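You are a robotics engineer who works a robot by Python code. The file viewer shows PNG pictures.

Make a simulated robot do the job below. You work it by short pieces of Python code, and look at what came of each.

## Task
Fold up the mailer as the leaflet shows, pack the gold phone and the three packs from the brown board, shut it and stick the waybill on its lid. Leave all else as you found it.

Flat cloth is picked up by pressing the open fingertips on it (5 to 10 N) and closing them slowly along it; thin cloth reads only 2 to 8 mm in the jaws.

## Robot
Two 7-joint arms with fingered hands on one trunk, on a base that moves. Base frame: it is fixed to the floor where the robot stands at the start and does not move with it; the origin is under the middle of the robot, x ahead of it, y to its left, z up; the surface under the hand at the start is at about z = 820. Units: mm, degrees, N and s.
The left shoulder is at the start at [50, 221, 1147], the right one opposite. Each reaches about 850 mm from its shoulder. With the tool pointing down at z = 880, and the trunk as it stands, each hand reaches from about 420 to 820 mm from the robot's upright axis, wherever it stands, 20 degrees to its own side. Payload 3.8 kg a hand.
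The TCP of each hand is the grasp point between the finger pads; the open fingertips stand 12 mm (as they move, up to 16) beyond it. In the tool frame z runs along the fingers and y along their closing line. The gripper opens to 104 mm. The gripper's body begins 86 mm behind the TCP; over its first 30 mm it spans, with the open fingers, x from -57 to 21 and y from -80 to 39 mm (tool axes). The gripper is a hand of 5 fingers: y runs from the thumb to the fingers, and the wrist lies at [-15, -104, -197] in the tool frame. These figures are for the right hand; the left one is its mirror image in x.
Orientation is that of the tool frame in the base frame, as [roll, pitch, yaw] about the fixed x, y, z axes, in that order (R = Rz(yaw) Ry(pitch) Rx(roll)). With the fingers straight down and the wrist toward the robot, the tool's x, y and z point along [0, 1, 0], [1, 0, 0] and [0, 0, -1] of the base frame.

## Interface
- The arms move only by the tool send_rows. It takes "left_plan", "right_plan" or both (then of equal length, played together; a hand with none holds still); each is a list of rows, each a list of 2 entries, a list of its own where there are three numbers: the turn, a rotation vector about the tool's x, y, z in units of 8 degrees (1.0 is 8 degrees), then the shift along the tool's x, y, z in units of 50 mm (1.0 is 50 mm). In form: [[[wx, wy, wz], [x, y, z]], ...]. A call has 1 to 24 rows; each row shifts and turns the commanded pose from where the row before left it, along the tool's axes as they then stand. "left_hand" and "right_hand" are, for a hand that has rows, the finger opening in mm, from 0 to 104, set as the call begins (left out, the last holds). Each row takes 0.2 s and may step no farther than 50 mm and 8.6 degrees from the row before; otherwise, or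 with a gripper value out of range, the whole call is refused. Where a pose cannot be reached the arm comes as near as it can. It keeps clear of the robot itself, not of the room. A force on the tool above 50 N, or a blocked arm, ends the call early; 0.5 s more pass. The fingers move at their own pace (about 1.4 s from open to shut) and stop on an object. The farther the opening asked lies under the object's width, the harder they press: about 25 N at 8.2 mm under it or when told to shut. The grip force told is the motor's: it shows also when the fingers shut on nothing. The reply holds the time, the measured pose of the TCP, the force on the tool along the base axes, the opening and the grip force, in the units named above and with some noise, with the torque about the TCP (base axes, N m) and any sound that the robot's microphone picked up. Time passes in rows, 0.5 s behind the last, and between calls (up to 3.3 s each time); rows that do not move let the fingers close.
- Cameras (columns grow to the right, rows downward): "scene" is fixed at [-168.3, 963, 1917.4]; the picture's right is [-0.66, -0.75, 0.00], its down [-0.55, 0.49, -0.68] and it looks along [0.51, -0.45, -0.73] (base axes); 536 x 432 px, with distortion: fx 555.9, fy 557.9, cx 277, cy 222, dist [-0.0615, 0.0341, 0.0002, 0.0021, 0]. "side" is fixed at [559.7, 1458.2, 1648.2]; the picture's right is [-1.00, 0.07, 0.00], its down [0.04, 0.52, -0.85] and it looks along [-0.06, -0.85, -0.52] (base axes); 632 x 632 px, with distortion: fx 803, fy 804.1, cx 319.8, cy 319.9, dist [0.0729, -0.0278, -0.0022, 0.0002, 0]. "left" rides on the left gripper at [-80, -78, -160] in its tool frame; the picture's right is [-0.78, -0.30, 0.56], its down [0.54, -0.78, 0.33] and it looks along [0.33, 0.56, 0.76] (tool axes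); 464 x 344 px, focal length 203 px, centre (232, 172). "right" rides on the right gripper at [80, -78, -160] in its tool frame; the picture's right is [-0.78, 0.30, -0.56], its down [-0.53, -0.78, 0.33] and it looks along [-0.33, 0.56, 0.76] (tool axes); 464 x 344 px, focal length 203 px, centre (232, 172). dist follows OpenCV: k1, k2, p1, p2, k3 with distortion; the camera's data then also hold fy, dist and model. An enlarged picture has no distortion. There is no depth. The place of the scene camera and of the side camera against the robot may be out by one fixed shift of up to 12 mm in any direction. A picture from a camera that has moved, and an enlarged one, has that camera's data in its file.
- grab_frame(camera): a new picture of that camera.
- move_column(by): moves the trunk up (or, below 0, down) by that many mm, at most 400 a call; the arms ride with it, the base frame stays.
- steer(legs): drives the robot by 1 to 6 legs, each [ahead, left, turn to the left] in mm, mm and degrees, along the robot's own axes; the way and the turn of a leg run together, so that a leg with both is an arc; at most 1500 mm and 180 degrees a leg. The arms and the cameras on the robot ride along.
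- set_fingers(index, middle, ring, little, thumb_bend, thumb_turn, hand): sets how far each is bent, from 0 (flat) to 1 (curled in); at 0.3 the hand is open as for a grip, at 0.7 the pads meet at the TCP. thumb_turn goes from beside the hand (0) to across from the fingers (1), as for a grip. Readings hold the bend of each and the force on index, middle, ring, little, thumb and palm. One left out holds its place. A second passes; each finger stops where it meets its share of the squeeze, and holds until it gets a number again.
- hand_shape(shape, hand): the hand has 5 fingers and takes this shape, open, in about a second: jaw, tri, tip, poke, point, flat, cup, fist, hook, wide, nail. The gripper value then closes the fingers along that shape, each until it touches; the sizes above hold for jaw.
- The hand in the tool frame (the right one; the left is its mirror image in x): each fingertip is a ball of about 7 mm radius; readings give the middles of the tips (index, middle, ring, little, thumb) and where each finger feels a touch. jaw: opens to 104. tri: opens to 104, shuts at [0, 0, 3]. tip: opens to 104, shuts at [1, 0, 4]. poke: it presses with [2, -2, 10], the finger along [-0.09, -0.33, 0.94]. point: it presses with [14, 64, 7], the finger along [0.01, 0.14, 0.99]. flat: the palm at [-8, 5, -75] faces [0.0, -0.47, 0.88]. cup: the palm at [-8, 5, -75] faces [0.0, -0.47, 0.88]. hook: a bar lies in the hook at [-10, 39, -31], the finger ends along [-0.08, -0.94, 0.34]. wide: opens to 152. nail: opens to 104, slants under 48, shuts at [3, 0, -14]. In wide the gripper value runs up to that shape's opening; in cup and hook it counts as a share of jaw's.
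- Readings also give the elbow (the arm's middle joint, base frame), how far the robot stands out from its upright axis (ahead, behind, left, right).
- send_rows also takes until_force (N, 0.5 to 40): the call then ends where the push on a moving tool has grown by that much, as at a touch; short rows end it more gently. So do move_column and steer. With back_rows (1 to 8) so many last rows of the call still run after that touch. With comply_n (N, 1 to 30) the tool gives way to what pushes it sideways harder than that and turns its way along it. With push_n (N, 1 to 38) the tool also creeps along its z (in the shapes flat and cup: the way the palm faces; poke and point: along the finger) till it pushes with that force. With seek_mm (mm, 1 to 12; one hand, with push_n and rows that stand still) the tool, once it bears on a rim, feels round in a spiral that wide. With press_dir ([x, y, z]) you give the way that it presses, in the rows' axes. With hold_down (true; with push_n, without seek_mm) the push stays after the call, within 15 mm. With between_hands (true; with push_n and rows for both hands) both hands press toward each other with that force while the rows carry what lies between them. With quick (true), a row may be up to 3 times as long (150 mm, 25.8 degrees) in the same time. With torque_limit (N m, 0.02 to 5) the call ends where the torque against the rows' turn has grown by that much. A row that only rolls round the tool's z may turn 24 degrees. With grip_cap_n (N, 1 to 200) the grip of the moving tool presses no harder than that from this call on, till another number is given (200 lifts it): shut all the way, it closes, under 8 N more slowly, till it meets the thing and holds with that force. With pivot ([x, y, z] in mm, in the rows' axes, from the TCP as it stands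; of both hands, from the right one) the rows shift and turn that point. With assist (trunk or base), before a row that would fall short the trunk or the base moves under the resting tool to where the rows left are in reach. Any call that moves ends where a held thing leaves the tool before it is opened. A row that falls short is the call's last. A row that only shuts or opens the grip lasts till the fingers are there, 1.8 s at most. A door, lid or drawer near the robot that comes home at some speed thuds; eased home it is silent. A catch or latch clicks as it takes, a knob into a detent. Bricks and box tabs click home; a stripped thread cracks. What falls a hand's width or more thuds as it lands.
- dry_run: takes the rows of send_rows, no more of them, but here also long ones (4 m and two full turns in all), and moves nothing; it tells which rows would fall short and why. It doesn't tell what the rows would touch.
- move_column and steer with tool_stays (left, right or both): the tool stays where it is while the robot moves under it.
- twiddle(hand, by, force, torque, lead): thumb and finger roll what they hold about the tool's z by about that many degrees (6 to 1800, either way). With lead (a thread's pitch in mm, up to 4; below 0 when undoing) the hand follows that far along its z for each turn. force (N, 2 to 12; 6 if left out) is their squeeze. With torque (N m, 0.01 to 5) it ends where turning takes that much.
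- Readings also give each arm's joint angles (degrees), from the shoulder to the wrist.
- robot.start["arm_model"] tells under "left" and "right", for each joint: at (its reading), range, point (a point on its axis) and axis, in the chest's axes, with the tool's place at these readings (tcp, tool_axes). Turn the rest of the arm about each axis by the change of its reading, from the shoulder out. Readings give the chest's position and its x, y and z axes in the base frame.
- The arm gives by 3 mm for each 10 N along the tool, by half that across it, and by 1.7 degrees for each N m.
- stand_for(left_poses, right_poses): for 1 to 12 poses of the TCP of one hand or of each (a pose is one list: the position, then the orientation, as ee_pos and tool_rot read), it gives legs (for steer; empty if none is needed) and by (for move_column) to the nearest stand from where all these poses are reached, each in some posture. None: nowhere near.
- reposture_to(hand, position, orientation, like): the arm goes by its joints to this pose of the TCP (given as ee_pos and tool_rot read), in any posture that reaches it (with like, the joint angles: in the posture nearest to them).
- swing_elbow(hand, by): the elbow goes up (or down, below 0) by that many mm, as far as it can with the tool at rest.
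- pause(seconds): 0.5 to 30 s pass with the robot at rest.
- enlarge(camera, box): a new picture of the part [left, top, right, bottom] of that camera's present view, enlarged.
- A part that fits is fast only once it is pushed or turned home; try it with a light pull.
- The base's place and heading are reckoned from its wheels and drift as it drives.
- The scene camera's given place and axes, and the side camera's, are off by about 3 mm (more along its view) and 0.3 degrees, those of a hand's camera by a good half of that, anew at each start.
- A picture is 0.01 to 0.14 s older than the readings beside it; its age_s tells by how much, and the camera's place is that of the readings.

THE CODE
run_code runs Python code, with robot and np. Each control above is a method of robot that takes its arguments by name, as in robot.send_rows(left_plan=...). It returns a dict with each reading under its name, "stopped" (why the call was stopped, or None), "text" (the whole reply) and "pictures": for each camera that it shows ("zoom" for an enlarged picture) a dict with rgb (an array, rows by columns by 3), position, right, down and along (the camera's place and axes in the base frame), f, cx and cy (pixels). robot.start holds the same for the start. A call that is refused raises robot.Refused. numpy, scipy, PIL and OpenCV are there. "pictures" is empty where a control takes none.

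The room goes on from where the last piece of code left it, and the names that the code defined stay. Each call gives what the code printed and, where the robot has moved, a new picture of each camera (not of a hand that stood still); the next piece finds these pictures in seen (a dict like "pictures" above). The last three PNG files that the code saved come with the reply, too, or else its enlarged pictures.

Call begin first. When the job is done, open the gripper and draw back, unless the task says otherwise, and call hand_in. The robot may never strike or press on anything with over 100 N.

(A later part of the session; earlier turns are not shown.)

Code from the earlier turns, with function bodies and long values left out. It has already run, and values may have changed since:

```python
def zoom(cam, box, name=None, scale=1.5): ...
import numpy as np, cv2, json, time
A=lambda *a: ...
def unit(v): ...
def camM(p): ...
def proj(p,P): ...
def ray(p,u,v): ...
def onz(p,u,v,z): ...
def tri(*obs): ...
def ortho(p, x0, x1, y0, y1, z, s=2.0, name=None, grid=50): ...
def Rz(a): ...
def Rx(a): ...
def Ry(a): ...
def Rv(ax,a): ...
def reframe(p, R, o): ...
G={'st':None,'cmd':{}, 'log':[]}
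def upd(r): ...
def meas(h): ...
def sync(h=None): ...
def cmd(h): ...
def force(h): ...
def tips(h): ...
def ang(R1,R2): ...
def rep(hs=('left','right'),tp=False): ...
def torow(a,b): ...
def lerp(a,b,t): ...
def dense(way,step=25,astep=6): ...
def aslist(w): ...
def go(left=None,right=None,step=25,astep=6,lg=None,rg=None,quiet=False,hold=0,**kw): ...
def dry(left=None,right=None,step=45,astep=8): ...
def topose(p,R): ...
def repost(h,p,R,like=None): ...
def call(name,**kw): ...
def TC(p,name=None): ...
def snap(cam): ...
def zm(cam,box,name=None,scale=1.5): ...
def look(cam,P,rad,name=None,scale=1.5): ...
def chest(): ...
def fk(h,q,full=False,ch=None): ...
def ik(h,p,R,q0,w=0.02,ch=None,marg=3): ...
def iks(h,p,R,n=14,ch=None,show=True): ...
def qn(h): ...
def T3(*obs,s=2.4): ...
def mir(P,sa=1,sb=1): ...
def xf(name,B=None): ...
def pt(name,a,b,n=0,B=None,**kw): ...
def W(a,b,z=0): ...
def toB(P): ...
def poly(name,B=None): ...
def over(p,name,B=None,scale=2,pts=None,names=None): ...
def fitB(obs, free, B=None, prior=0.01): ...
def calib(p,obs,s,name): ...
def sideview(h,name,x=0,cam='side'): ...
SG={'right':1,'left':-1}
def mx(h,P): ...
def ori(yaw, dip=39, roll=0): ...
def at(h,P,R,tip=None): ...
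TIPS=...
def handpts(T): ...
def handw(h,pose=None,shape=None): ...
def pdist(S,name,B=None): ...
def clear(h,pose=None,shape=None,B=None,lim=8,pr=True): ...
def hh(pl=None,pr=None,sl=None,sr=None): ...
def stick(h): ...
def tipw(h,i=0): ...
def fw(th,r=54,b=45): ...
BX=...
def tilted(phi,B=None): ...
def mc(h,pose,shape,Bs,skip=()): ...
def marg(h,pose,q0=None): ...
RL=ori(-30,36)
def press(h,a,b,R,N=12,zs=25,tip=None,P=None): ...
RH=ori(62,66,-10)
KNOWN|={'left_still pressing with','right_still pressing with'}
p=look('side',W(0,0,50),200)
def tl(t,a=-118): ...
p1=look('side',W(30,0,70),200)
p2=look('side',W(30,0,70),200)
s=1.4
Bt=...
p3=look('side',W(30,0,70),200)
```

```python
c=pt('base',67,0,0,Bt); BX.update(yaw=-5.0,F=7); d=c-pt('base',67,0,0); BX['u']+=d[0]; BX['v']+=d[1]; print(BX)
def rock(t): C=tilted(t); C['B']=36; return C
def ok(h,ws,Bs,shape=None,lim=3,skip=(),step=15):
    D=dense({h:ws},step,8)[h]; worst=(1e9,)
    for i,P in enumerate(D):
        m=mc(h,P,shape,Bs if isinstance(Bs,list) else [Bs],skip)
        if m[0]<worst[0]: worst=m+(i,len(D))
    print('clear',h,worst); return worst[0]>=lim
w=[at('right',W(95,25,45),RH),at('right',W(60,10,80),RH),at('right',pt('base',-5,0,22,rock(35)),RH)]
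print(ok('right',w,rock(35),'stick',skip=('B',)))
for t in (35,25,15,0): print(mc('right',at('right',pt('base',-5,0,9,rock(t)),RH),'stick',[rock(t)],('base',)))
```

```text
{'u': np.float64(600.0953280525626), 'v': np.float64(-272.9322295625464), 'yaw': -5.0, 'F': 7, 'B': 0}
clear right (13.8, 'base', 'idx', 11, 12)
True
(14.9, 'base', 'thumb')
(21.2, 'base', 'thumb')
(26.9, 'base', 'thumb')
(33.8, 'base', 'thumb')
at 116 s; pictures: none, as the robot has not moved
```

```python
go(right=w,step=12)
p=look('side',W(30,0,70),200); over(p,'a',rock(35),scale=1.0)
go(right=[at('right',pt('base',-5,0,9,rock(t)),RH) for t in (35,28,21,14,7,0)],step=5,hold=1); print(toB(tipw('right')))
p=look('side',W(70,0,70),250); over(p,'b',rock(0),scale=1.6)
```

```text
right p [ 597.3 -367.8  897.3] err [-1.9 -1.1 -7.9] 2.2deg F [-0.4  0.2  0. ] gap 51.4 gf 0.0 ff [0.1, 0.1, 0.0, 0.0, 0.0, 0.1]
right p [ 573.3 -367.9  849.3] err [-0.4 -3.5 -5.6] 1.3deg F [2.5 1.  4.8] gap 56.2 gf 2.9 ff [5.8, 0.1, 0.0, 0.0, 0.0, 0.0]
[-5.   8.   7.3]
at 122 s; pictures: scene, right, side, a.png, b.png
```

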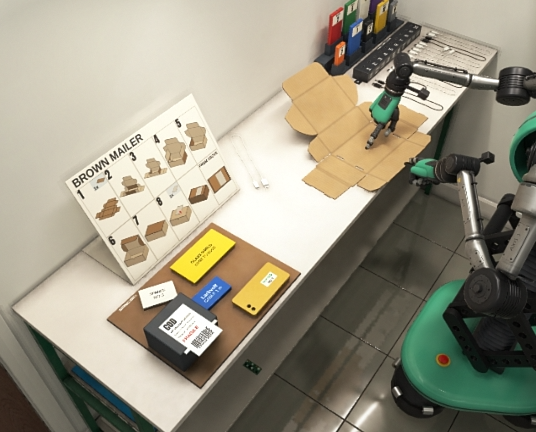

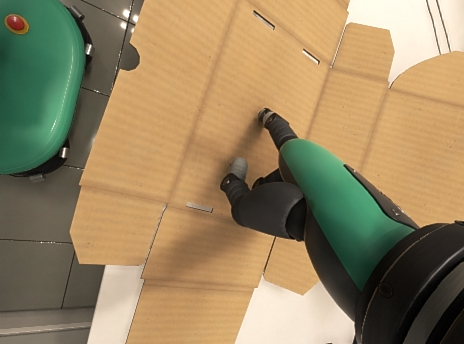

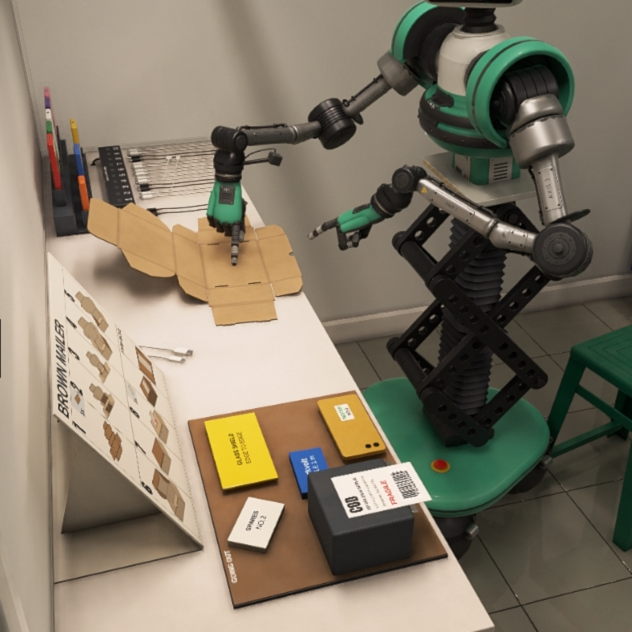

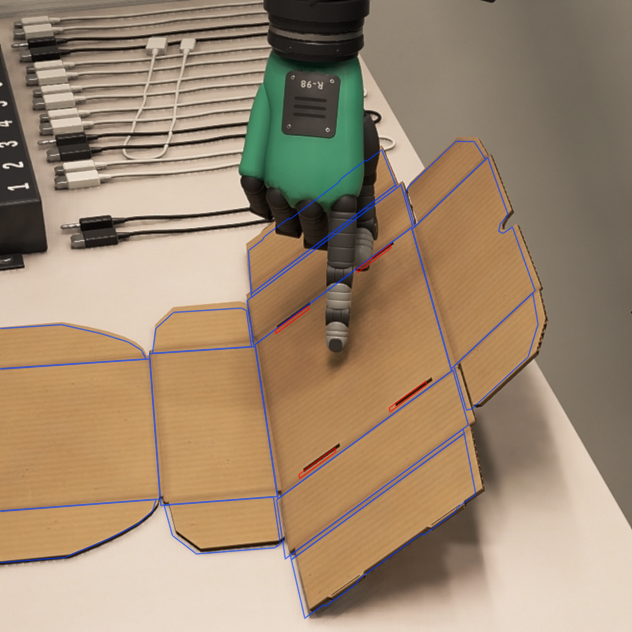

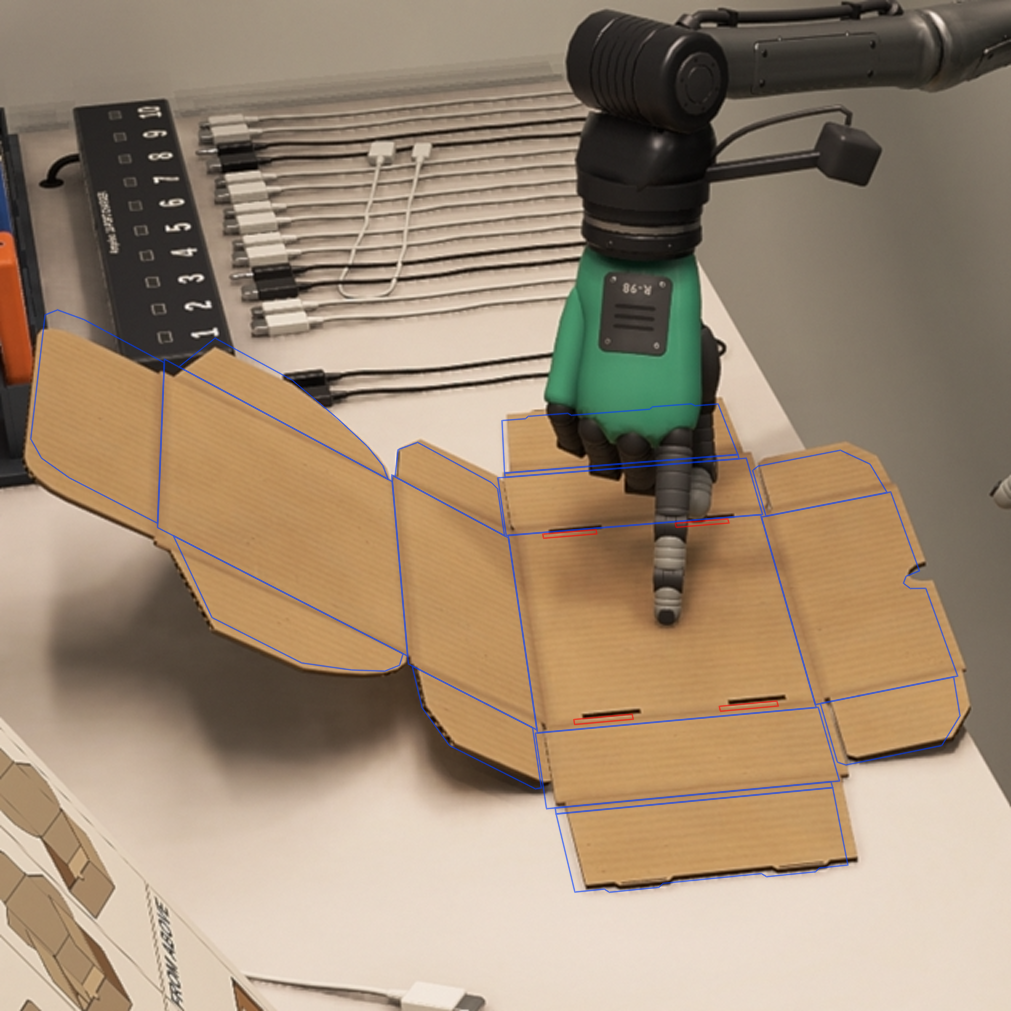

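```python
s=1.6
BX=fitB([(p,'base',35,102,611,714,s),(p,'base',-35,102,757,700,s),(p,'base',35,-102,575,528,s),(p,'iL',-61,255,857,858,s),(p,'iL',61,255,586,885,s),(p,'wL',240,159,213,628,s),(p,'wR',240,-159,215,348,s),(p,'lid',268,98,155,540,s),(p,'eBR',119,-167,420,440,s)],['u','v','yaw','B','lid'],dict(BX,B=34),prior=0.02)
_go=go
def free(h): return np.linalg.norm(force(h))<1.6 and max(G['st'][h+'_finger forces'])<0.4
def go(left=None,right=None,**kw):
    for h,w in (('left',left),('right',right)):
        if w is not None and free(h): sync(h)
    return _go(left=left,right=right,**kw)
def up(h,d,**kw):
    if free(h): sync(h)
    p,R=cmd(h); return go(**{h:(p+A(0,0,d),R)},**kw)
up('right',60,step=10); go(right=at('right',W(-30,-130,200),RH),left=at('left',W(-90,90,190),ori(-35,50)))
call('move_column',by=-80); sync(); print(chest()[0])
def oriC(h,th,gam=0):
    s=SG[h]; y=A(np.sin(np.radians(th)),0,-np.cos(np.radians(th))); z=A(0,s,0); R=np.array([np.cross(y,z),y,z]).T
    return Rz(BX['yaw'])@Rz(-s*gam)@R
JT=A(0,59,3)
def pull(t,lid=8,r=145):
    th=np.interp(t,[35,90,130],[62,92,105])
    return at('right',pt('lid',67+r,-124,-9,B=t,lid=lid),oriC('right',th,8),JT)
RLh=ori(-35,50); PL=at('left',W(-28,-8,9),RLh)
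for t,l in ((34,0),(50,8),(70,8),(90,8),(110,8),(125,8)):
    P=pull(t,l); Bq=dict(BX,B=t,lid=l); print(t,marg('right',P),clear('right',P,'jaw',Bq,pr=False),hh(PL,P,'stick','jaw'),clear('left',PL,'stick',Bq,pr=False))
print(marg('left',PL))
```

```text
{'u': 595.5, 'v': -278.2, 'yaw': -4.8, 'B': 33.5, 'lid': -0.8} res [0.3 0.5 1.  0.6 0.6 0.5 1.  0.8 0.7]
right p [ 570.7 -365.7  908.1] err [-3.  -1.3 -6.8] 2.3deg F [-0.7 -0.3  0.5] gap 51.3 gf 0.0 ff [0.0, 0.1, 0.1, 0.0, 0.0, 0.1]
left p [ 438.3 -115.8 1007.4] err [-2.1  0.5  0.4] 0.4deg F [-1.1  0.5  0.4] gap 51.1 gf 0.1 ff [0.1, 0.0, 0.1, 0.0, 0.0, 0.0]
right p [ 533.8 -498.9 1044. ] err [ 0.5 -1.7 -1.1] 0.2deg F [0.8 0.3 0.3] gap 50.9 gf 0.0 ff [0.0, 0.1, 0.1, 0.0, 0.0, 0.1]
[  60.5 -237.6 1139. ]
Traceback (most recent call last):
  File "code36", line 23, in <module>
    P=pull(t,l); Bq=dict(BX,B=t,lid=l); print(t,marg('right',P),clear('right',P,'jaw',Bq,pr=False),hh(PL,P,'stick','jaw'),clear('left',PL,'stick',Bq,pr=False))
  File "code36", line 20, in pull
    return at('right',pt('lid',67+r,-124,-9,B=t,lid=lid),oriC('right',th,8),JT)
                      ~~^^^^^^^^^^^^^^^^^^^^^^^^^^^^^^^^
TypeError: 'int' object is not iterable
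at 128 s; pictures: scene, right, left, side
```

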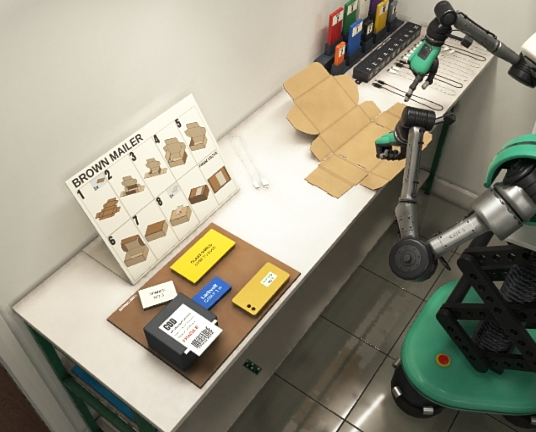

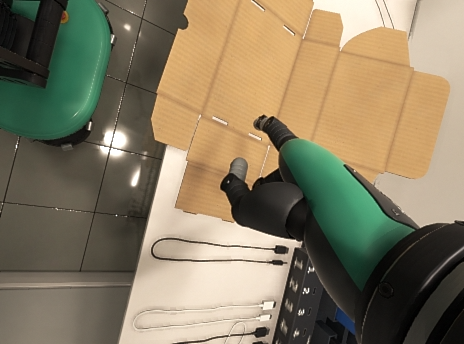

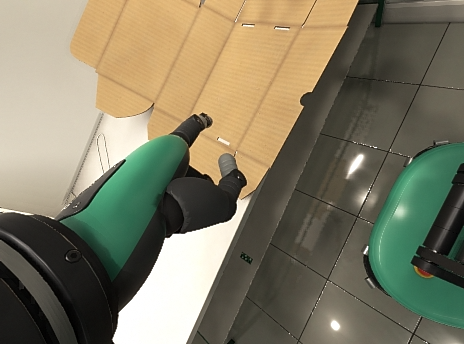

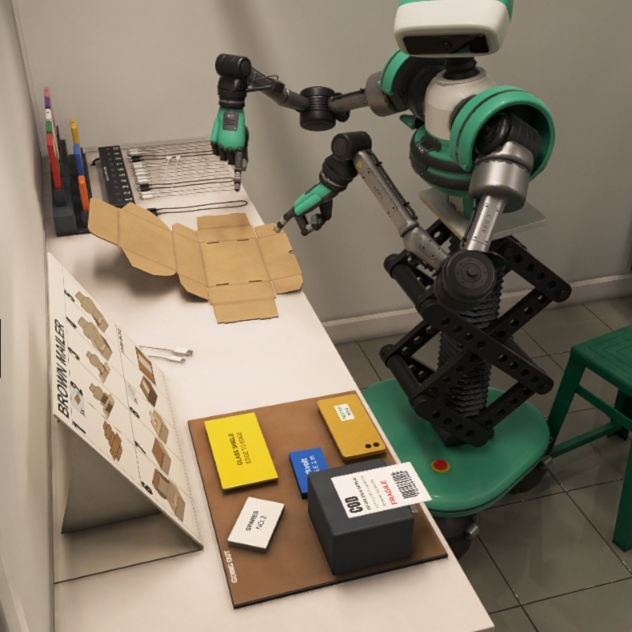

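```python
def D(**k): return dict(BX,**k)
def pull(t,lid=8,r=145,b=-124,n=-9):
    th=np.interp(t,[35,90,130],[62,92,105])
    return at('right',pt('lid',67+r,b,n,D(B=t,lid=lid)),oriC('right',th,8),JT)
RLh=ori(-35,50); PL=at('left',W(-28,-8,9),RLh)
for t,l in ((34,0),(50,8),(70,8),(90,8),(110,8),(125,8)):
    P=pull(t,l); Bq=D(B=t,lid=l); print(t,marg('right',P),clear('right',P,'jaw',Bq,pr=False),hh(PL,P,'stick','jaw'),clear('left',PL,'stick',Bq,pr=False))
print(marg('left',PL))
```

```text
34 (np.float64(0.0), 43, array([ 38.,  20.,  -3.,  75.,  78., -54.,  54.])) {'wR': (-8.9, 'idx')} (178.8, 'idx', 'thumb') {'base': (0.0, 'idx'), 'table': (2.0, 'idx')}
50 (np.float64(0.0), 43, array([ 30.,  21.,   0.,  89.,  77., -52.,  53.])) {'wR': (-8.7, 'idx')} (168.0, 'idx', 'thumb') {'base': (0.0, 'idx'), 'table': (2.0, 'idx')}
70 (np.float64(0.0), 30, array([ 22.,   7.,  13., 101.,  71., -60.,  40.])) {'wR': (-8.2, 'idx')} (149.1, 'idx', 'thumb') {'base': (0.0, 'idx'), 'table': (2.0, 'idx')}
90 (np.float64(0.0), 23, array([ 13.,   0.,  18., 109.,  76., -61.,  25.])) {'wR': (-9.1, 'idx')} (129.9, 'palm', 'thumb') {'base': (0.0, 'idx'), 'table': (2.0, 'idx')}
110 (np.float64(0.0), 24, array([  2.,   2.,  17., 115.,  87., -56.,  13.])) {'wR': (-8.1, 'ring')} (121.4, 'palm', 'thumb') {'base': (0.0, 'idx'), 'table': (2.0, 'idx')}
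125 (np.float64(0.0), 16, array([ -2.,  -6.,  21., 116.,  91., -62.,  -0.])) {'wR': (-6.4, 'idx')} (125.4, 'palm', 'thumb') {'base': (0.0, 'idx'), 'tuck': (0.0, 'wrist'), 'table': (2.0, 'idx')}
(np.float64(0.0), 24, array([ 45.,  24., -48., 113.,  36., -91.,  22.]))
at 128 s; pictures: none, as the robot has not moved
```

```python
def pull(t,lid=8,r=147,b=-130,n=-9):
    th=np.interp(t,[35,90,130],[55,92,112])
    return at('right',pt('lid',67+r,b,n,D(B=t,lid=lid)),oriC('right',th,-10),JT)
RLh=ori(-42,49); PL=at('left',W(-30,-15,9),RLh)
for t,l in ((34,0),(70,8),(110,8),(125,8)):
    P=pull(t,l); Bq=D(B=t,lid=l); print(t,marg('right',P),clear('right',P,'jaw',Bq,pr=False,lim=15),hh(PL,P,'stick','jaw'),clear('left',PL,'stick',Bq,pr=False,lim=20))
call('hand_shape',hand='right',shape='jaw')
go(left=at('left',W(-30,-15,70),RLh))
press('left',-30,-15,RLh,13)
P0=pull(34,0,b=-200,n=-28); w=[(P0[0]+A(-60,0,90),P0[1]),P0,pull(34,0,n=-28)]
print(dry(right=w)); print(ok('right',w,BX,'jaw'))
```

```text
34 (np.float64(0.0), 38, array([ 61.,  23., -12.,  41.,  92., -75.,  38.])) {'wR': (-3.4, 'idx')} (211.6, 'idx', 'thumb') {'base': (0.0, 'idx'), 'F': (14.1, 'thumb'), 'table': (2.0, 'idx')}
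70 (np.float64(0.0), 45, array([ 34.,  24.,   4.,  81.,  97., -70.,  31.])) {'wR': (0.7, 'idx')} (182.6, 'idx', 'thumb') {'base': (0.0, 'idx'), 'F': (14.1, 'thumb'), 'table': (2.0, 'idx')}
110 (np.float64(0.0), 34, array([ 14.,  12.,  18.,  97., 103., -74.,   4.])) {'wR': (-5.6, 'ring')} (146.3, 'idx', 'ring') {'base': (0.0, 'idx'), 'F': (14.1, 'thumb'), 'table': (2.0, 'idx')}
125 (np.float64(0.0), 30, array([  8.,   8.,  20.,  98., 108., -77.,  -8.])) {'wR': (-7.6, 'ring')} (128.4, 'idx', 'ring') {'base': (0.0, 'idx'), 'F': (14.1, 'thumb'), 'lid': (20.0, 'wrist'), 'tuck': (-5.1, 'wrist'), 'table': (2.0, 'idx')}
left p [ 500.4 -217.9  885.2] err [ 0.5 -0.3 -0.1] 0.3deg F [-0.3  0.3  0.6] gap 51.1 gf 0.0 ff [0.0, 0.0, 0.0, 0.1, 0.0, 0.0]
  >> stopped in row 8 (left hand): the force on the tool changed by as much as was asked; the commanded pose now lies on the row's line, as far along as the tool got
STOPPED stopped in row 8 (left hand): the force on the tool changed by as much as was asked; the commanded pose now lies on the row's line, as far along as the tool got
left p [ 501.3 -217.9  810.4] err [0. 0. 0.] 0.0deg F [-0.9  0.4 10.3] gap 55.3 gf 5.4 ff [10.2, 0.0, 0.1, 0.1, 0.1, 0.0]
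tip in box [-23.4 -20.7   6.4]
right hand would fall short: row 2 (row 2: the arm is stretched; short by 15.0 mm and 0.0 degrees; another posture of the arm reaches the last pose; with assist the robot looks for a place from which the rows are in reach)
right fingertips at the last pose, as now bent (base frame): [[864.0, -247.0, 884.0], [856.0, -248.0, 869.0], [849.0, -255.0, 855.0], [841.0, -276.0, 846.0], [770.0, -277.0, 946.0]]
clear right (12.3, 'wR', 'idx', 30, 31)
True
at 135 s; pictures: scene, right, left, side
```

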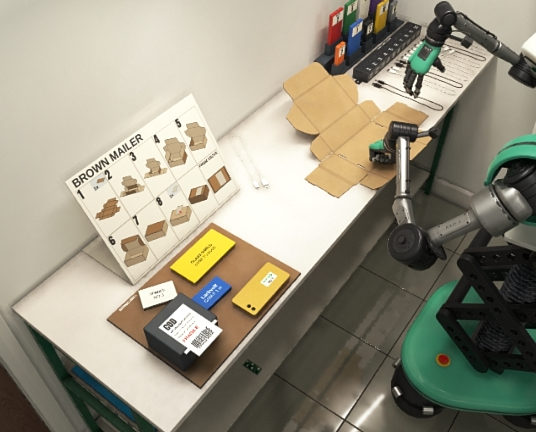

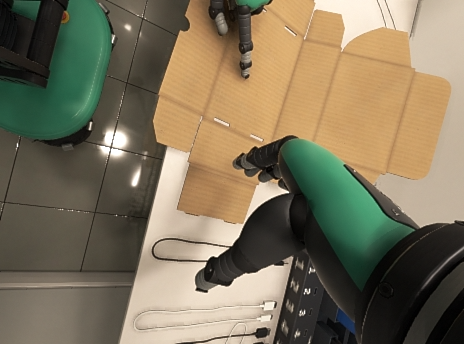

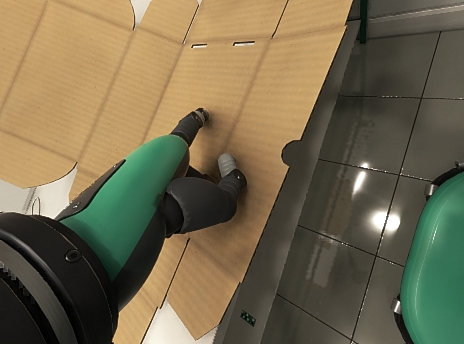

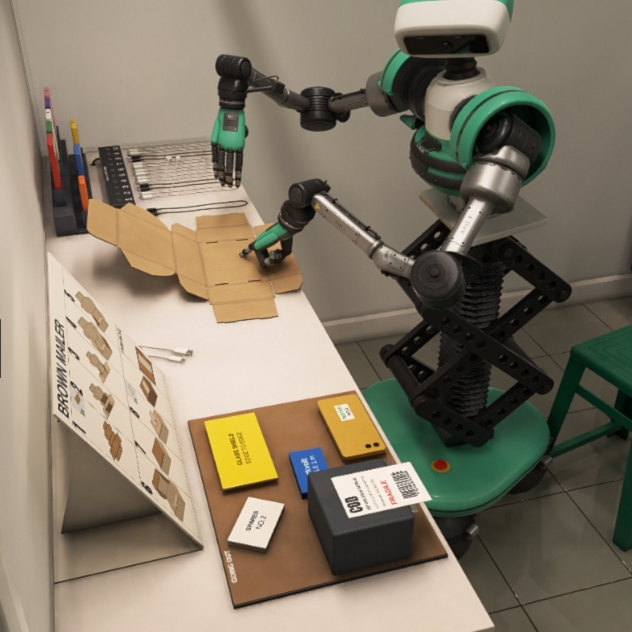

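```python
def pull(t,lid=8,r=147,b=-130,n=-9):
    th=np.interp(t,[35,90,130],[55,92,112]); gam=np.interp(t,[35,60],[-4,-10])
    return at('right',pt('lid',67+r,b,n,D(B=t,lid=lid)),oriC('right',th,gam),JT)
P0=pull(34,0,b=-180,n=-24); w=[(P0[0]+A(-70,-10,90),P0[1]),P0,pull(34,0,n=-24)]
t=dry(right=w); print(t)
if ok('right',w,BX,'jaw') and 'every row' in t:
    go(right=w[0],step=30); go(right=w[1:],step=12)
    p=look('side',W(120,-60,90),220); over(p,'a',scale=1.5,pts=tips('right'))
```

```text
every row is in reach
right fingertips at the last pose, as now bent (base frame): [[862.0, -247.0, 888.0], [854.0, -248.0, 872.0], [846.0, -254.0, 858.0], [836.0, -274.0, 849.0], [766.0, -268.0, 949.0]]
clear right (6.7, 'wR', 'idx', 29, 30)
right p [ 665.4 -485.7 1009.6] err [1.8 1.1 2.2] 0.2deg F [ 0.4 -0.4  0.1] gap 102.8 gf 0.1 ff [0.0, 0.1, 0.0, 0.0, 0.1, 0.0]
right p [ 738.6 -428.4  915.9] err [ 0.8 -1.4 -1.5] 0.2deg F [-0.1 -0.1 -1.3] gap 102.8 gf 0.0 ff [0.3, 0.0, 0.1, 0.0, 0.0, 0.1]
at 145 s; pictures: scene, right, side, a.png
```

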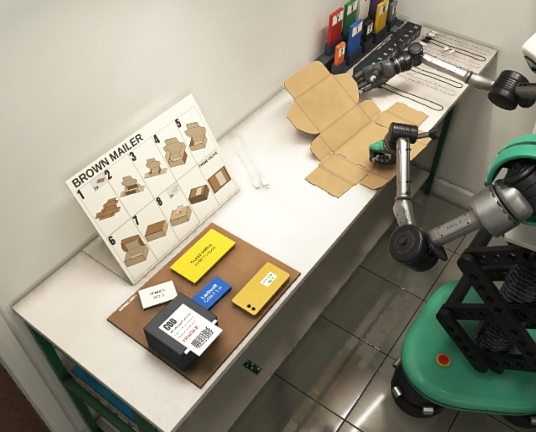

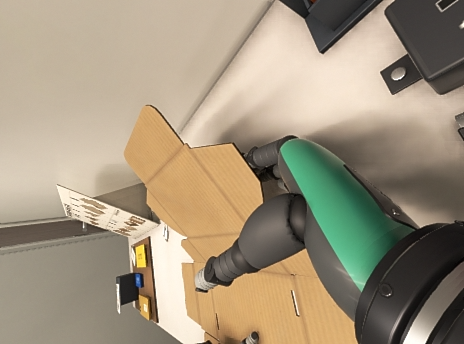

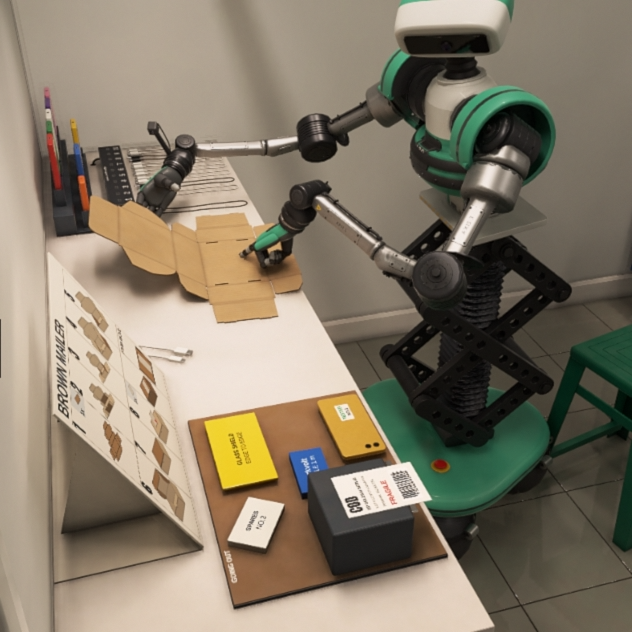

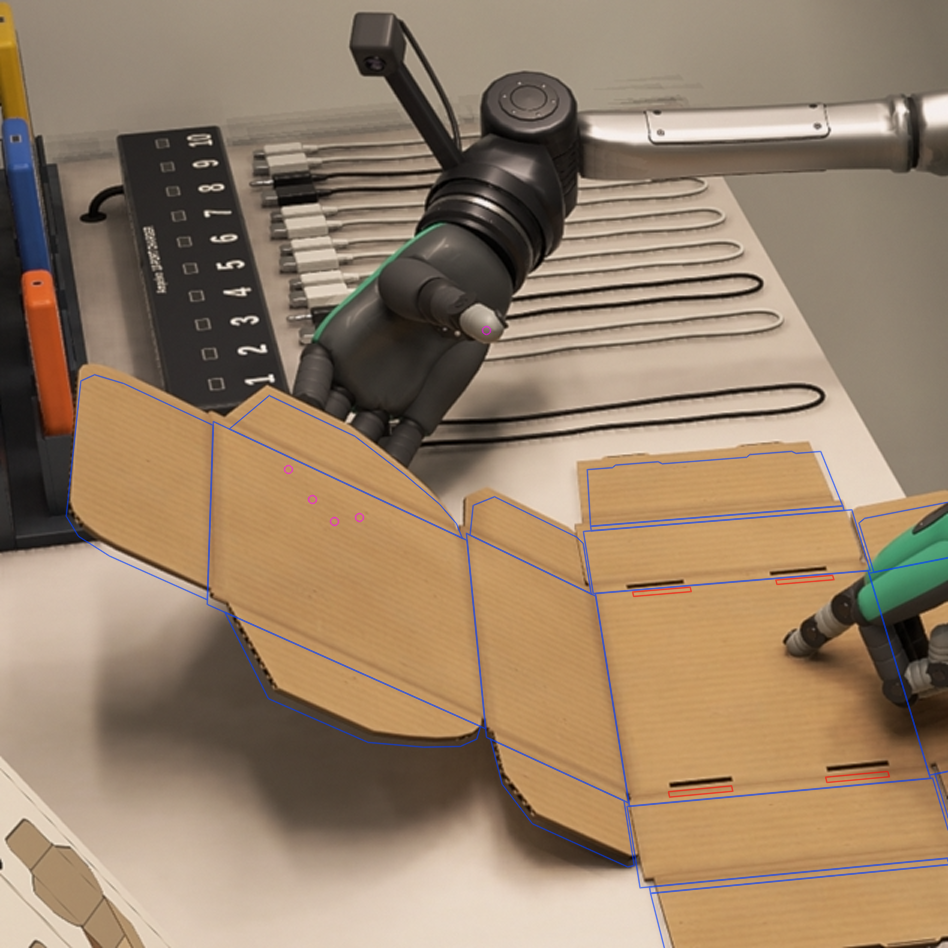

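```python
def slotfit(free=('u','v','yaw'),tol=14):
    p=look('side',W(0,0,0),130); g=p['rgb'].astype(float).mean(2); n,lab,stt,cen=cv2.connectedComponentsWithStats((g<75).astype(np.uint8))
    obs=[]; k=p['f']/((W(0,0,0)-p['position'])@p['along'])
    for a in (35,-35):
        for b in (102,-102):
            c=proj(p,pt('base',a,b,0.3)); best=None
            for i in range(1,n):
                if 23*k<stt[i,2]<33*k and stt[i,3]<10*k:
                    d=np.linalg.norm(cen[i]-c)/k
                    if d<tol and (best is None or d<best[0]): best=(d,cen[i])
            if best: obs.append((p,'base',a,b,best[1][0],best[1][1],1))
    if len(obs)<2: print('slots found',len(obs)); return
    BX.update(fitB(obs,list(free),BX,prior=0.02))
slotfit()
go(right=[pull(t,l) for t,l in ((34,0),(42,4),(50,8),(60,8),(70,8),(80,8),(88,8))],step=9,hold=3); print(G['st']['right_mean force']); rep('left')
p=look('side',W(40,0,110),230); over(p,'a',D(B=88,lid=8),scale=1.5,pts=tips('right'))
```

```text
{'u': 594.8, 'v': -289.0, 'yaw': -3.8} res [0.5 0.3 0.4 0.4]
right p [ 596.7 -432.8  967.9] err [-1.4 -0.1 -0.2] 0.3deg F [ 1.5 -0.7 -0.4] gap 101.2 gf 0.0 ff [1.2, 0.0, 0.0, 0.1, 0.0, 0.0]
[1.15, 0.26, -0.47]
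left p [ 500.9 -220.4  810.5] err [-0.4 -2.5  0.1] 0.7deg F [-0.6  0.7 13.2] gap 55.0 gf 6.9 ff [12.8, 0.0, 0.1, 0.0, 0.1, 0.0]
at 150 s; pictures: scene, right, side, a.png
```

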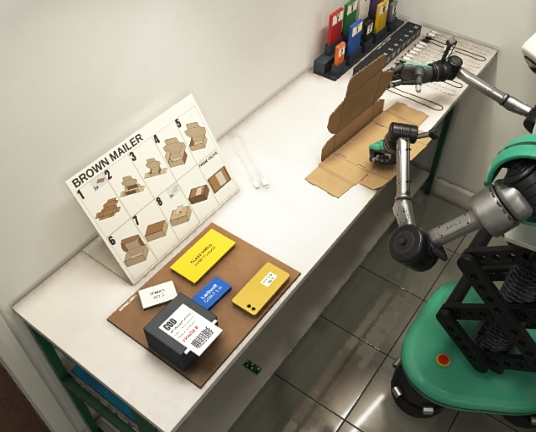

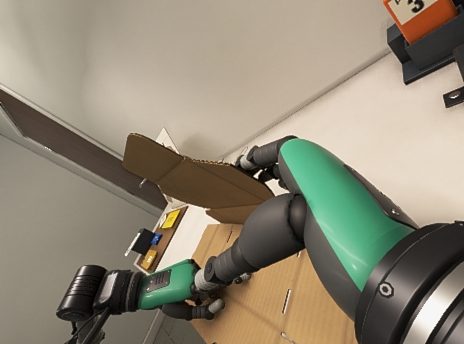

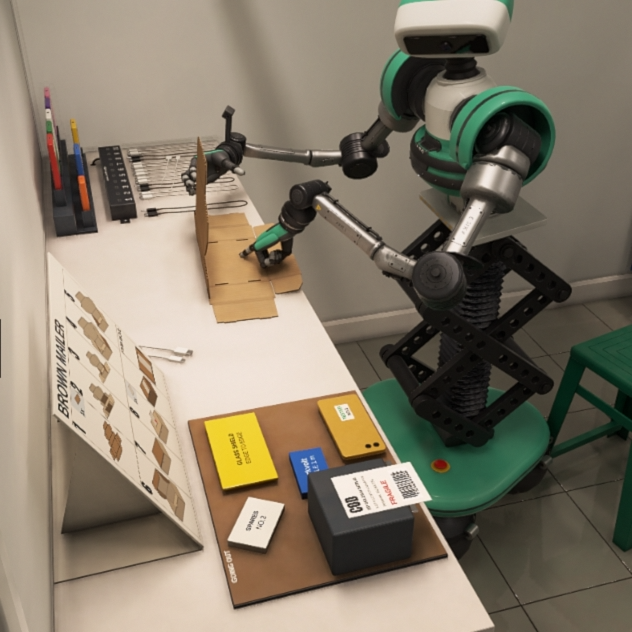

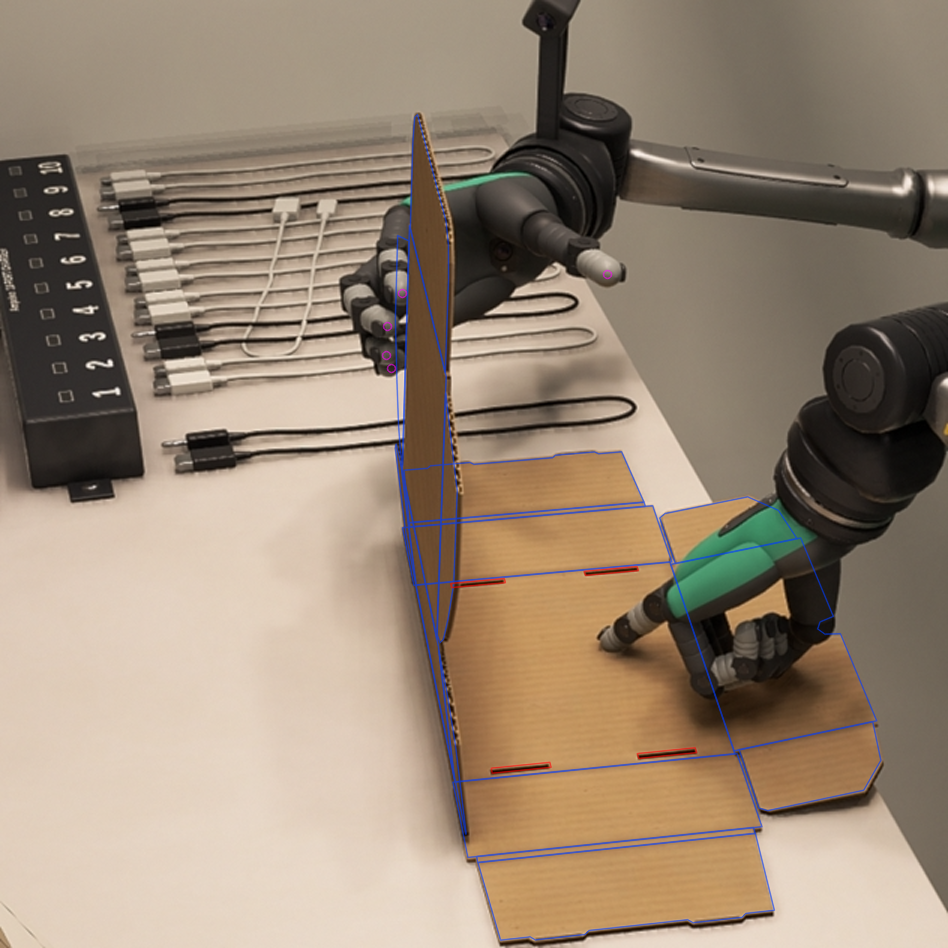

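```python
go(right=[pull(t) for t in (97,106,115)],step=8,hold=3); print(G['st']['right_mean force']); rep('left')
p=look('side',W(20,0,110),230); over(p,'a',D(B=115,lid=8),scale=1.3,pts=tips('right'))
go(right=[pull(t,0) for t in (110,100,90,80,70)],step=12,hold=1)
p=look('side',W(20,0,110),230); over(p,'b',D(B=85,lid=0),scale=1.5)
```

```text
right p [ 532.  -427.4  940. ] err [-0.8  0.6  0.5] 0.3deg F [ 0.4 -1.4  0.8] gap 101.3 gf 0.1 ff [0.0, 0.0, 1.2, 0.0, 0.1, 0.1]
[0.97, -0.35, 0.48]
left p [ 500.9 -220.3  810.5] err [-0.4 -2.4  0.1] 0.7deg F [-0.5  0.  13.6] gap 55.2 gf 6.6 ff [12.6, 0.1, 0.1, 0.0, 0.0, 0.1]
right p [ 654.8 -436.1  968.8] err [0.3 0.2 0.7] 0.3deg F [ 0.1  0.6 -0.3] gap 102.0 gf 0.1 ff [0.1, 0.0, 0.0, 0.0, 0.0, 0.0]
at 157 s; pictures: scene, right, side, a.png, b.png
```

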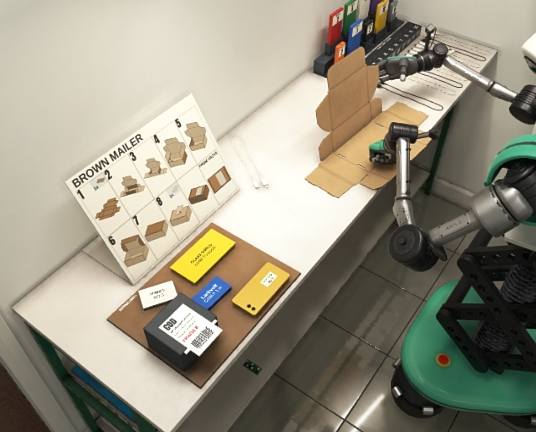

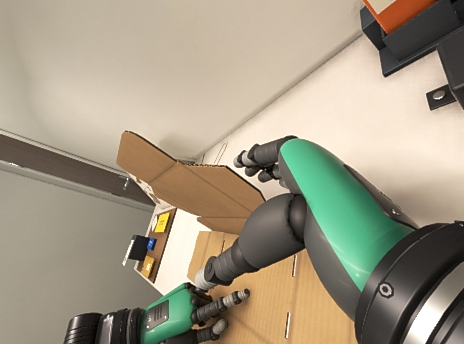

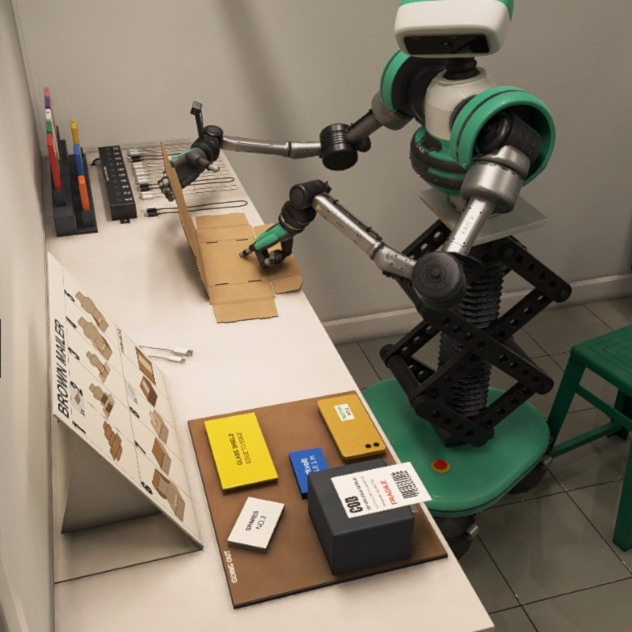

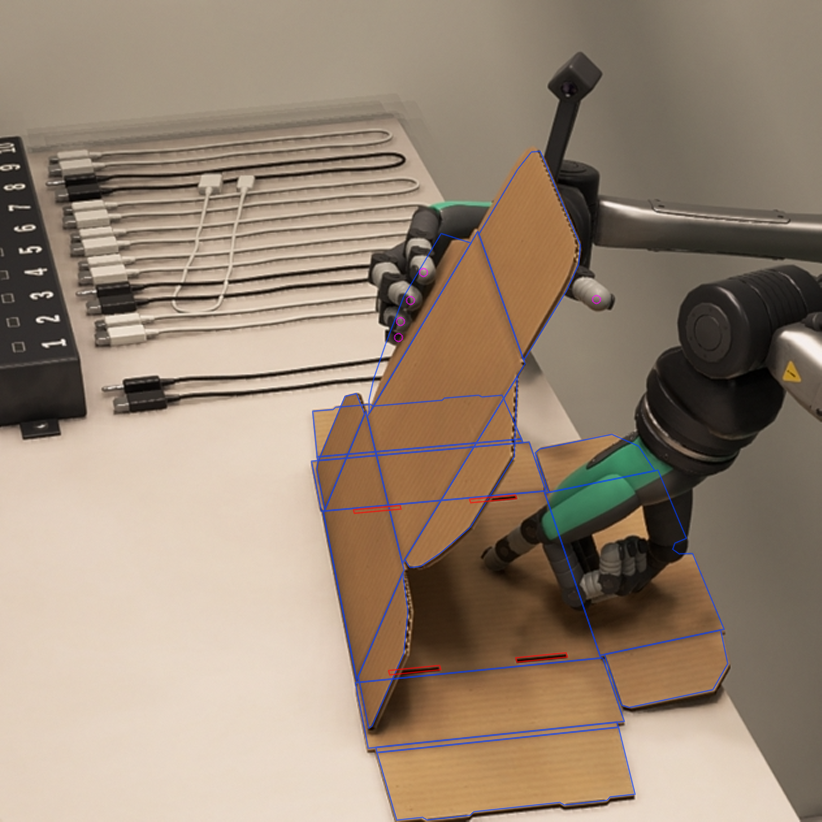

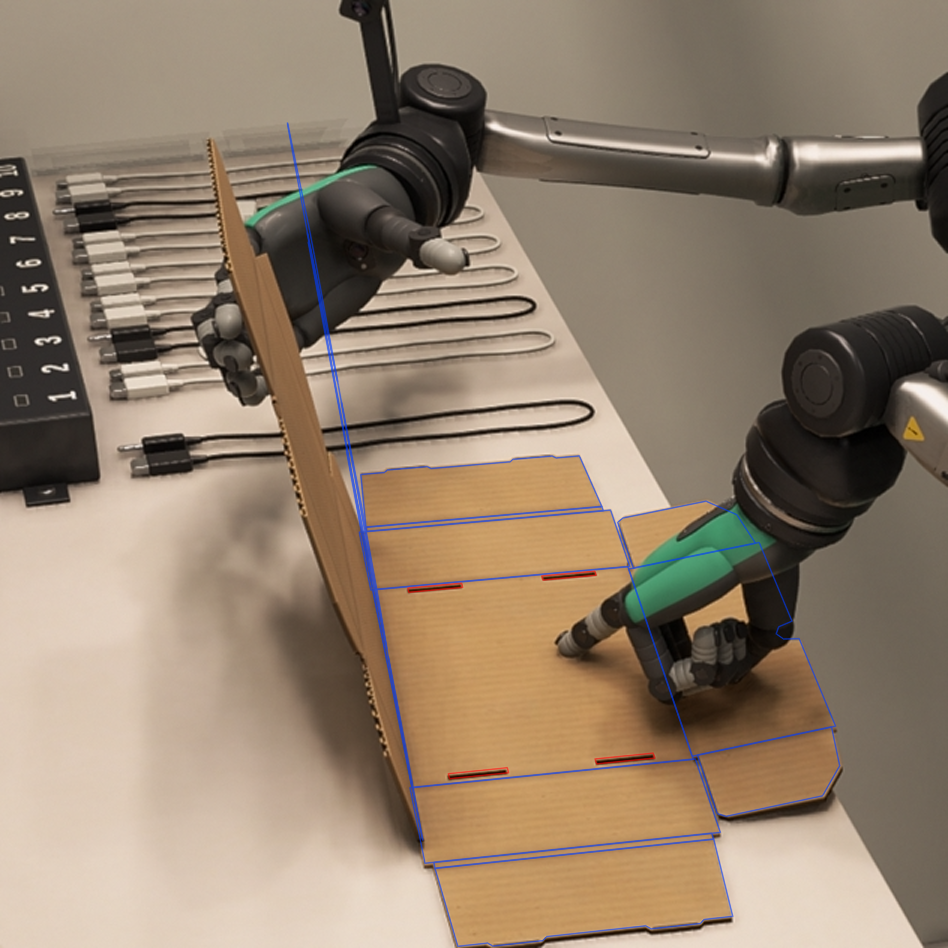

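```python
s=1.5
BX=fitB([(p,'tuck',326,-87,211,140,s),(p,'wL',240,159,287,447,s),(p,'wL',195,159,303,514,s),(p,'eBL',119,167,385,755,s),(p,'wR',240,-159,266,255,s)],['B','lid','wR'],D(B=74),prior=0.02)
TIPS['tip']=[[1.3,57,2.4],[-8.6,-4,-44.5],[-24.9,-6.7,-52.6],[-37.1,-9,-57],[0,-59,2.5]]
IT=A(1.3,57,2.4)
def pull2(t,lid=7,r=150,b=-128,n=-7):
    th=np.interp(t,[74,100,137],[74,92,100])
    return at('right',pt('lid',67+r,b,n,D(B=t,lid=lid)),oriC('right',th,-10),IT)
RLh=ori(-48,49); PL=at('left',W(-98,-15,9),RLh); print(marg('left',PL),W(-98,-15,9))
for t in (74,100,120,137):
    P=pull2(t); Bq=D(B=t,lid=7,F=0,wR=6); print(t,marg('right',P),clear('right',P,'tip',Bq,pr=False,lim=15),hh(PL,P,'stick','tip'),clear('left',PL,'stick',Bq,pr=False,lim=20))
```

```text
{'B': 75.7, 'lid': 1.6, 'wR': 2.9} res [ 1.  29.4 41.1  1.2  2. ]
(np.float64(0.0), 21, array([ 43.,  32., -52., 123.,  42., -87.,  17.])) [ 496.  -297.5  829.5]
74 (np.float64(0.0), 52, array([ 35.,  39., -10.,  82., 112., -61.,  34.])) {'wR': (-1.4, 'mid')} (211.5, 'idx', 'thumb') {'F': (0.0, 'idx'), 'table': (2.0, 'idx')}
100 (np.float64(0.0), 47, array([ 16.,  33.,   4.,  95., 116., -60.,  13.])) {'wR': (-1.0, 'mid')} (167.5, 'idx', 'thumb') {'F': (0.0, 'idx'), 'table': (2.0, 'idx')}
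120 (np.float64(0.0), 42, array([  5.,  28.,  10., 102., 117., -62.,   6.])) {'wR': (-0.2, 'mid')} (150.4, 'idx', 'thumb') {'F': (0.0, 'idx'), 'table': (2.0, 'idx')}
137 (np.float64(0.0), 41, array([ -2.,  24.,  13., 103., 119., -65.,  -4.])) {'wR': (-0.2, 'mid')} (138.8, 'idx', 'idx') {'F': (0.0, 'idx'), 'tuck': (2.1, 'wrist'), 'table': (2.0, 'idx')}
at 157 s; pictures: none, as the robot has not moved
```

```python
BX.update(B=75,lid=1.5,wR=2)
def pull2(t,lid=7,r=150,b=-130,n=-7):
    th=np.interp(t,[74,100,137],[74,92,100])
    return at('right',pt('lid',67+r,b,n,D(B=t,lid=lid,wR=0)),oriC('right',th,-3),IT)
RLh=ori(-40,41); PL=at('left',W(-102,-8,9),RLh); print(marg('left',PL))
for t in (100,140):
    P=pull2(t); Bq=D(B=t,lid=7,F=0,wR=6); print(t,marg('right',P),clear('right',P,'tip',Bq,pr=False,lim=15),hh(PL,P,'stick','tip'),clear('left',PL,'stick',Bq,pr=False,lim=25))
go(right=pull2(72,0,b=-185,n=-18),step=12); call('hand_shape',hand='right',shape='tip')
up('left',45,step=10); go(left=at('left',W(-102,-8,50),RLh)); 
press('left',-102,-8,RLh,8,zs=30); slotfit(); print(G['st']['right_fingertips'])
```

```text
(np.float64(0.0), 13, array([ 34.,  36., -52., 130.,  29., -80.,  26.]))
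100 (np.float64(0.0), 41, array([ 10.,  31.,   6., 102., 111., -52.,  17.])) {'wR': (2.1, 'mid')} (167.3, 'idx', 'thumb') {'F': (0.0, 'idx'), 'table': (2.0, 'idx')}
140 (np.float64(0.0), 35, array([ -7.,  19.,  15., 109., 115., -60.,  -4.])) {'wR': (1.5, 'mid')} (137.9, 'idx', 'thumb') {'F': (0.0, 'idx'), 'table': (2.0, 'idx')}
right p [ 657.8 -485.6  970.8] err [ 0.2 -1.7 -2.1] 0.4deg F [ 0.1 -1.   0.5] gap 102.0 gf 0.2 ff [0.1, 0.0, 0.1, 0.0, 0.0, 0.0]
left p [ 502.  -217.9  847.6] err [ 0.7 -0.1 -7.8] 2.3deg F [ 0.1 -0.7  0.3] gap 52.8 gf 0.0 ff [0.0, 0.1, 0.1, 0.0, 0.0, 0.1]
left p [ 426.  -220.3  851.6] err [-0.7  0.3 -0.3] 0.2deg F [ 1.4 -0.8  0.6] gap 52.9 gf 0.0 ff [0.1, 0.1, 0.1, 0.0, 0.0, 0.0]
  >> stopped in row 10 (left hand): the force on the tool changed by as much as was asked; the commanded pose now lies on the row's line, as far along as the tool got
STOPPED stopped in row 10 (left hand): the force on the tool changed by as much as was asked; the commanded pose now lies on the row's line, as far along as the tool got
left p [ 429.2 -224.8  799.4] err [0. 0. 0.] 0.0deg F [ 1.9 -1.3  8.5] gap 52.9 gf 4.5 ff [7.9, 0.0, 0.0, 0.1, 0.0, 0.1]
tip in box [-96.9 -14.9   6.4]
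{'u': 591.4, 'v': -288.8, 'yaw': -4.2} res [0.5 1.  1.  0.5]
[[0.5, 58.0, 3.5], [-8.9, -3.9, -46.0], [-24.6, -7.0, -54.8], [-36.5, -8.2, -60.7], [-0.6, -58.5, 1.4]]
at 168 s; pictures: scene, right, left, side, 190_zoom.png
```

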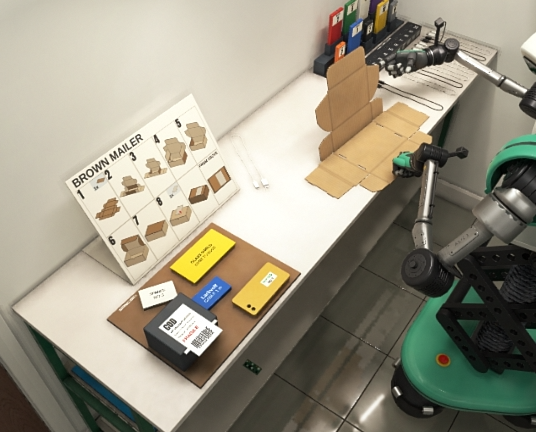

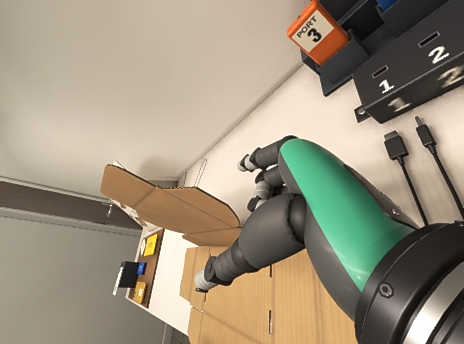

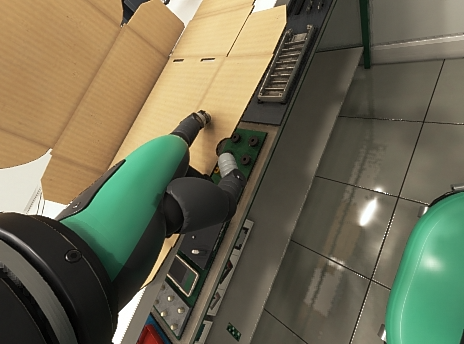

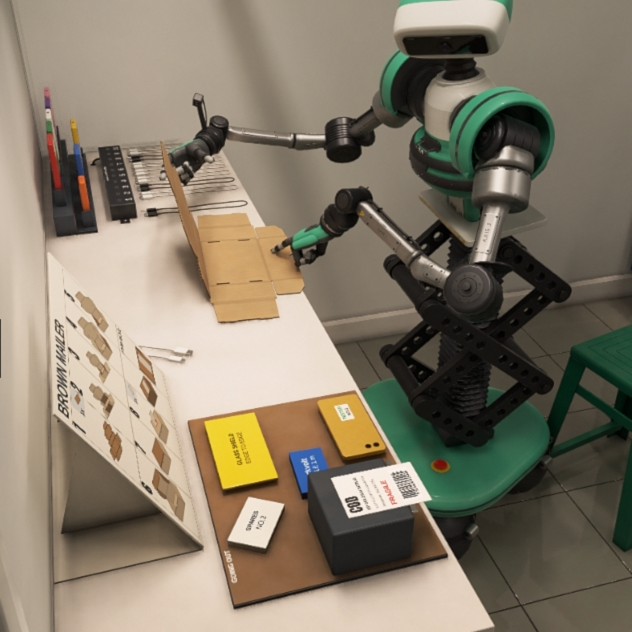

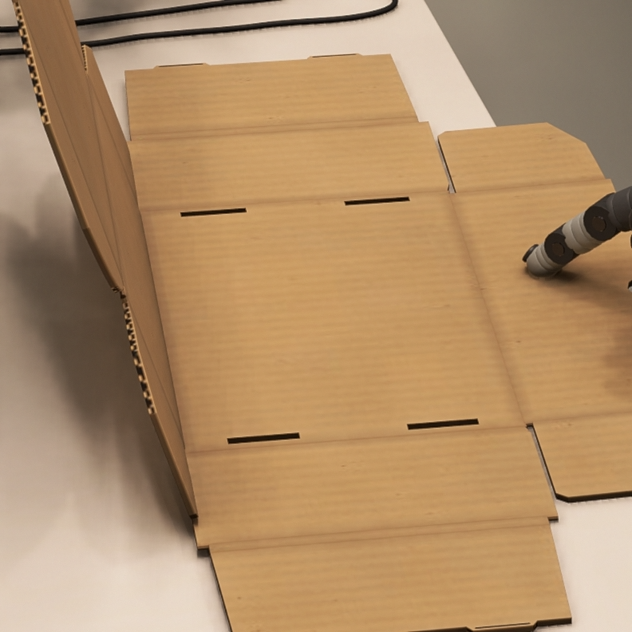

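```python
BX['F']=0
go(right=[pull2(72,0,n=-14)],step=10)
go(right=[pull2(t,l) for t,l in ((76,2),(85,4),(95,6),(105,7),(115,7),(125,7),(134,7))],step=9,hold=3); print(G['st']['right_mean force']); rep('left')
p=look('side',W(0,0,90),210); over(p,'a',D(B=134,lid=7),scale=1.3,pts=tips('right'))
go(right=[pull2(t,1) for t in (130,120,110,100,90,80)],step=12,hold=1)
p=look('side',W(20,0,110),230); over(p,'b',D(B=90,lid=1.5),scale=1.5)
```

```text
right p [ 652.  -429.   973.7] err [-1.1 -0.1 -0.4] 0.3deg F [ 0.3  0.5 -0.2] gap 103.5 gf 0.1 ff [0.0, 0.1, 0.0, 0.0, 0.1, 0.0]
right p [ 487.  -414.8  918.3] err [0.5 2.  1.4] 0.5deg F [-0.3 -1.8  1.6] gap 96.7 gf 0.1 ff [1.4, 0.0, 0.0, 0.1, 0.1, 0.0]
[1.25, -0.77, 0.98]
left p [ 427.2 -222.7  799.9] err [-2.   2.1  0.5] 0.3deg F [0.1 1.4 7. ] gap 53.3 gf 3.6 ff [7.2, 0.0, 0.1, 0.0, 0.1, 0.0]
right p [ 624.4 -426.7  979.9] err [0.3 0.2 1.3] 0.4deg F [0.6 0.1 0.3] gap 99.5 gf 0.0 ff [0.0, 0.0, 0.0, 0.0, 0.0, 0.1]
at 182 s; pictures: scene, right, left, side, a.png, b.png
```

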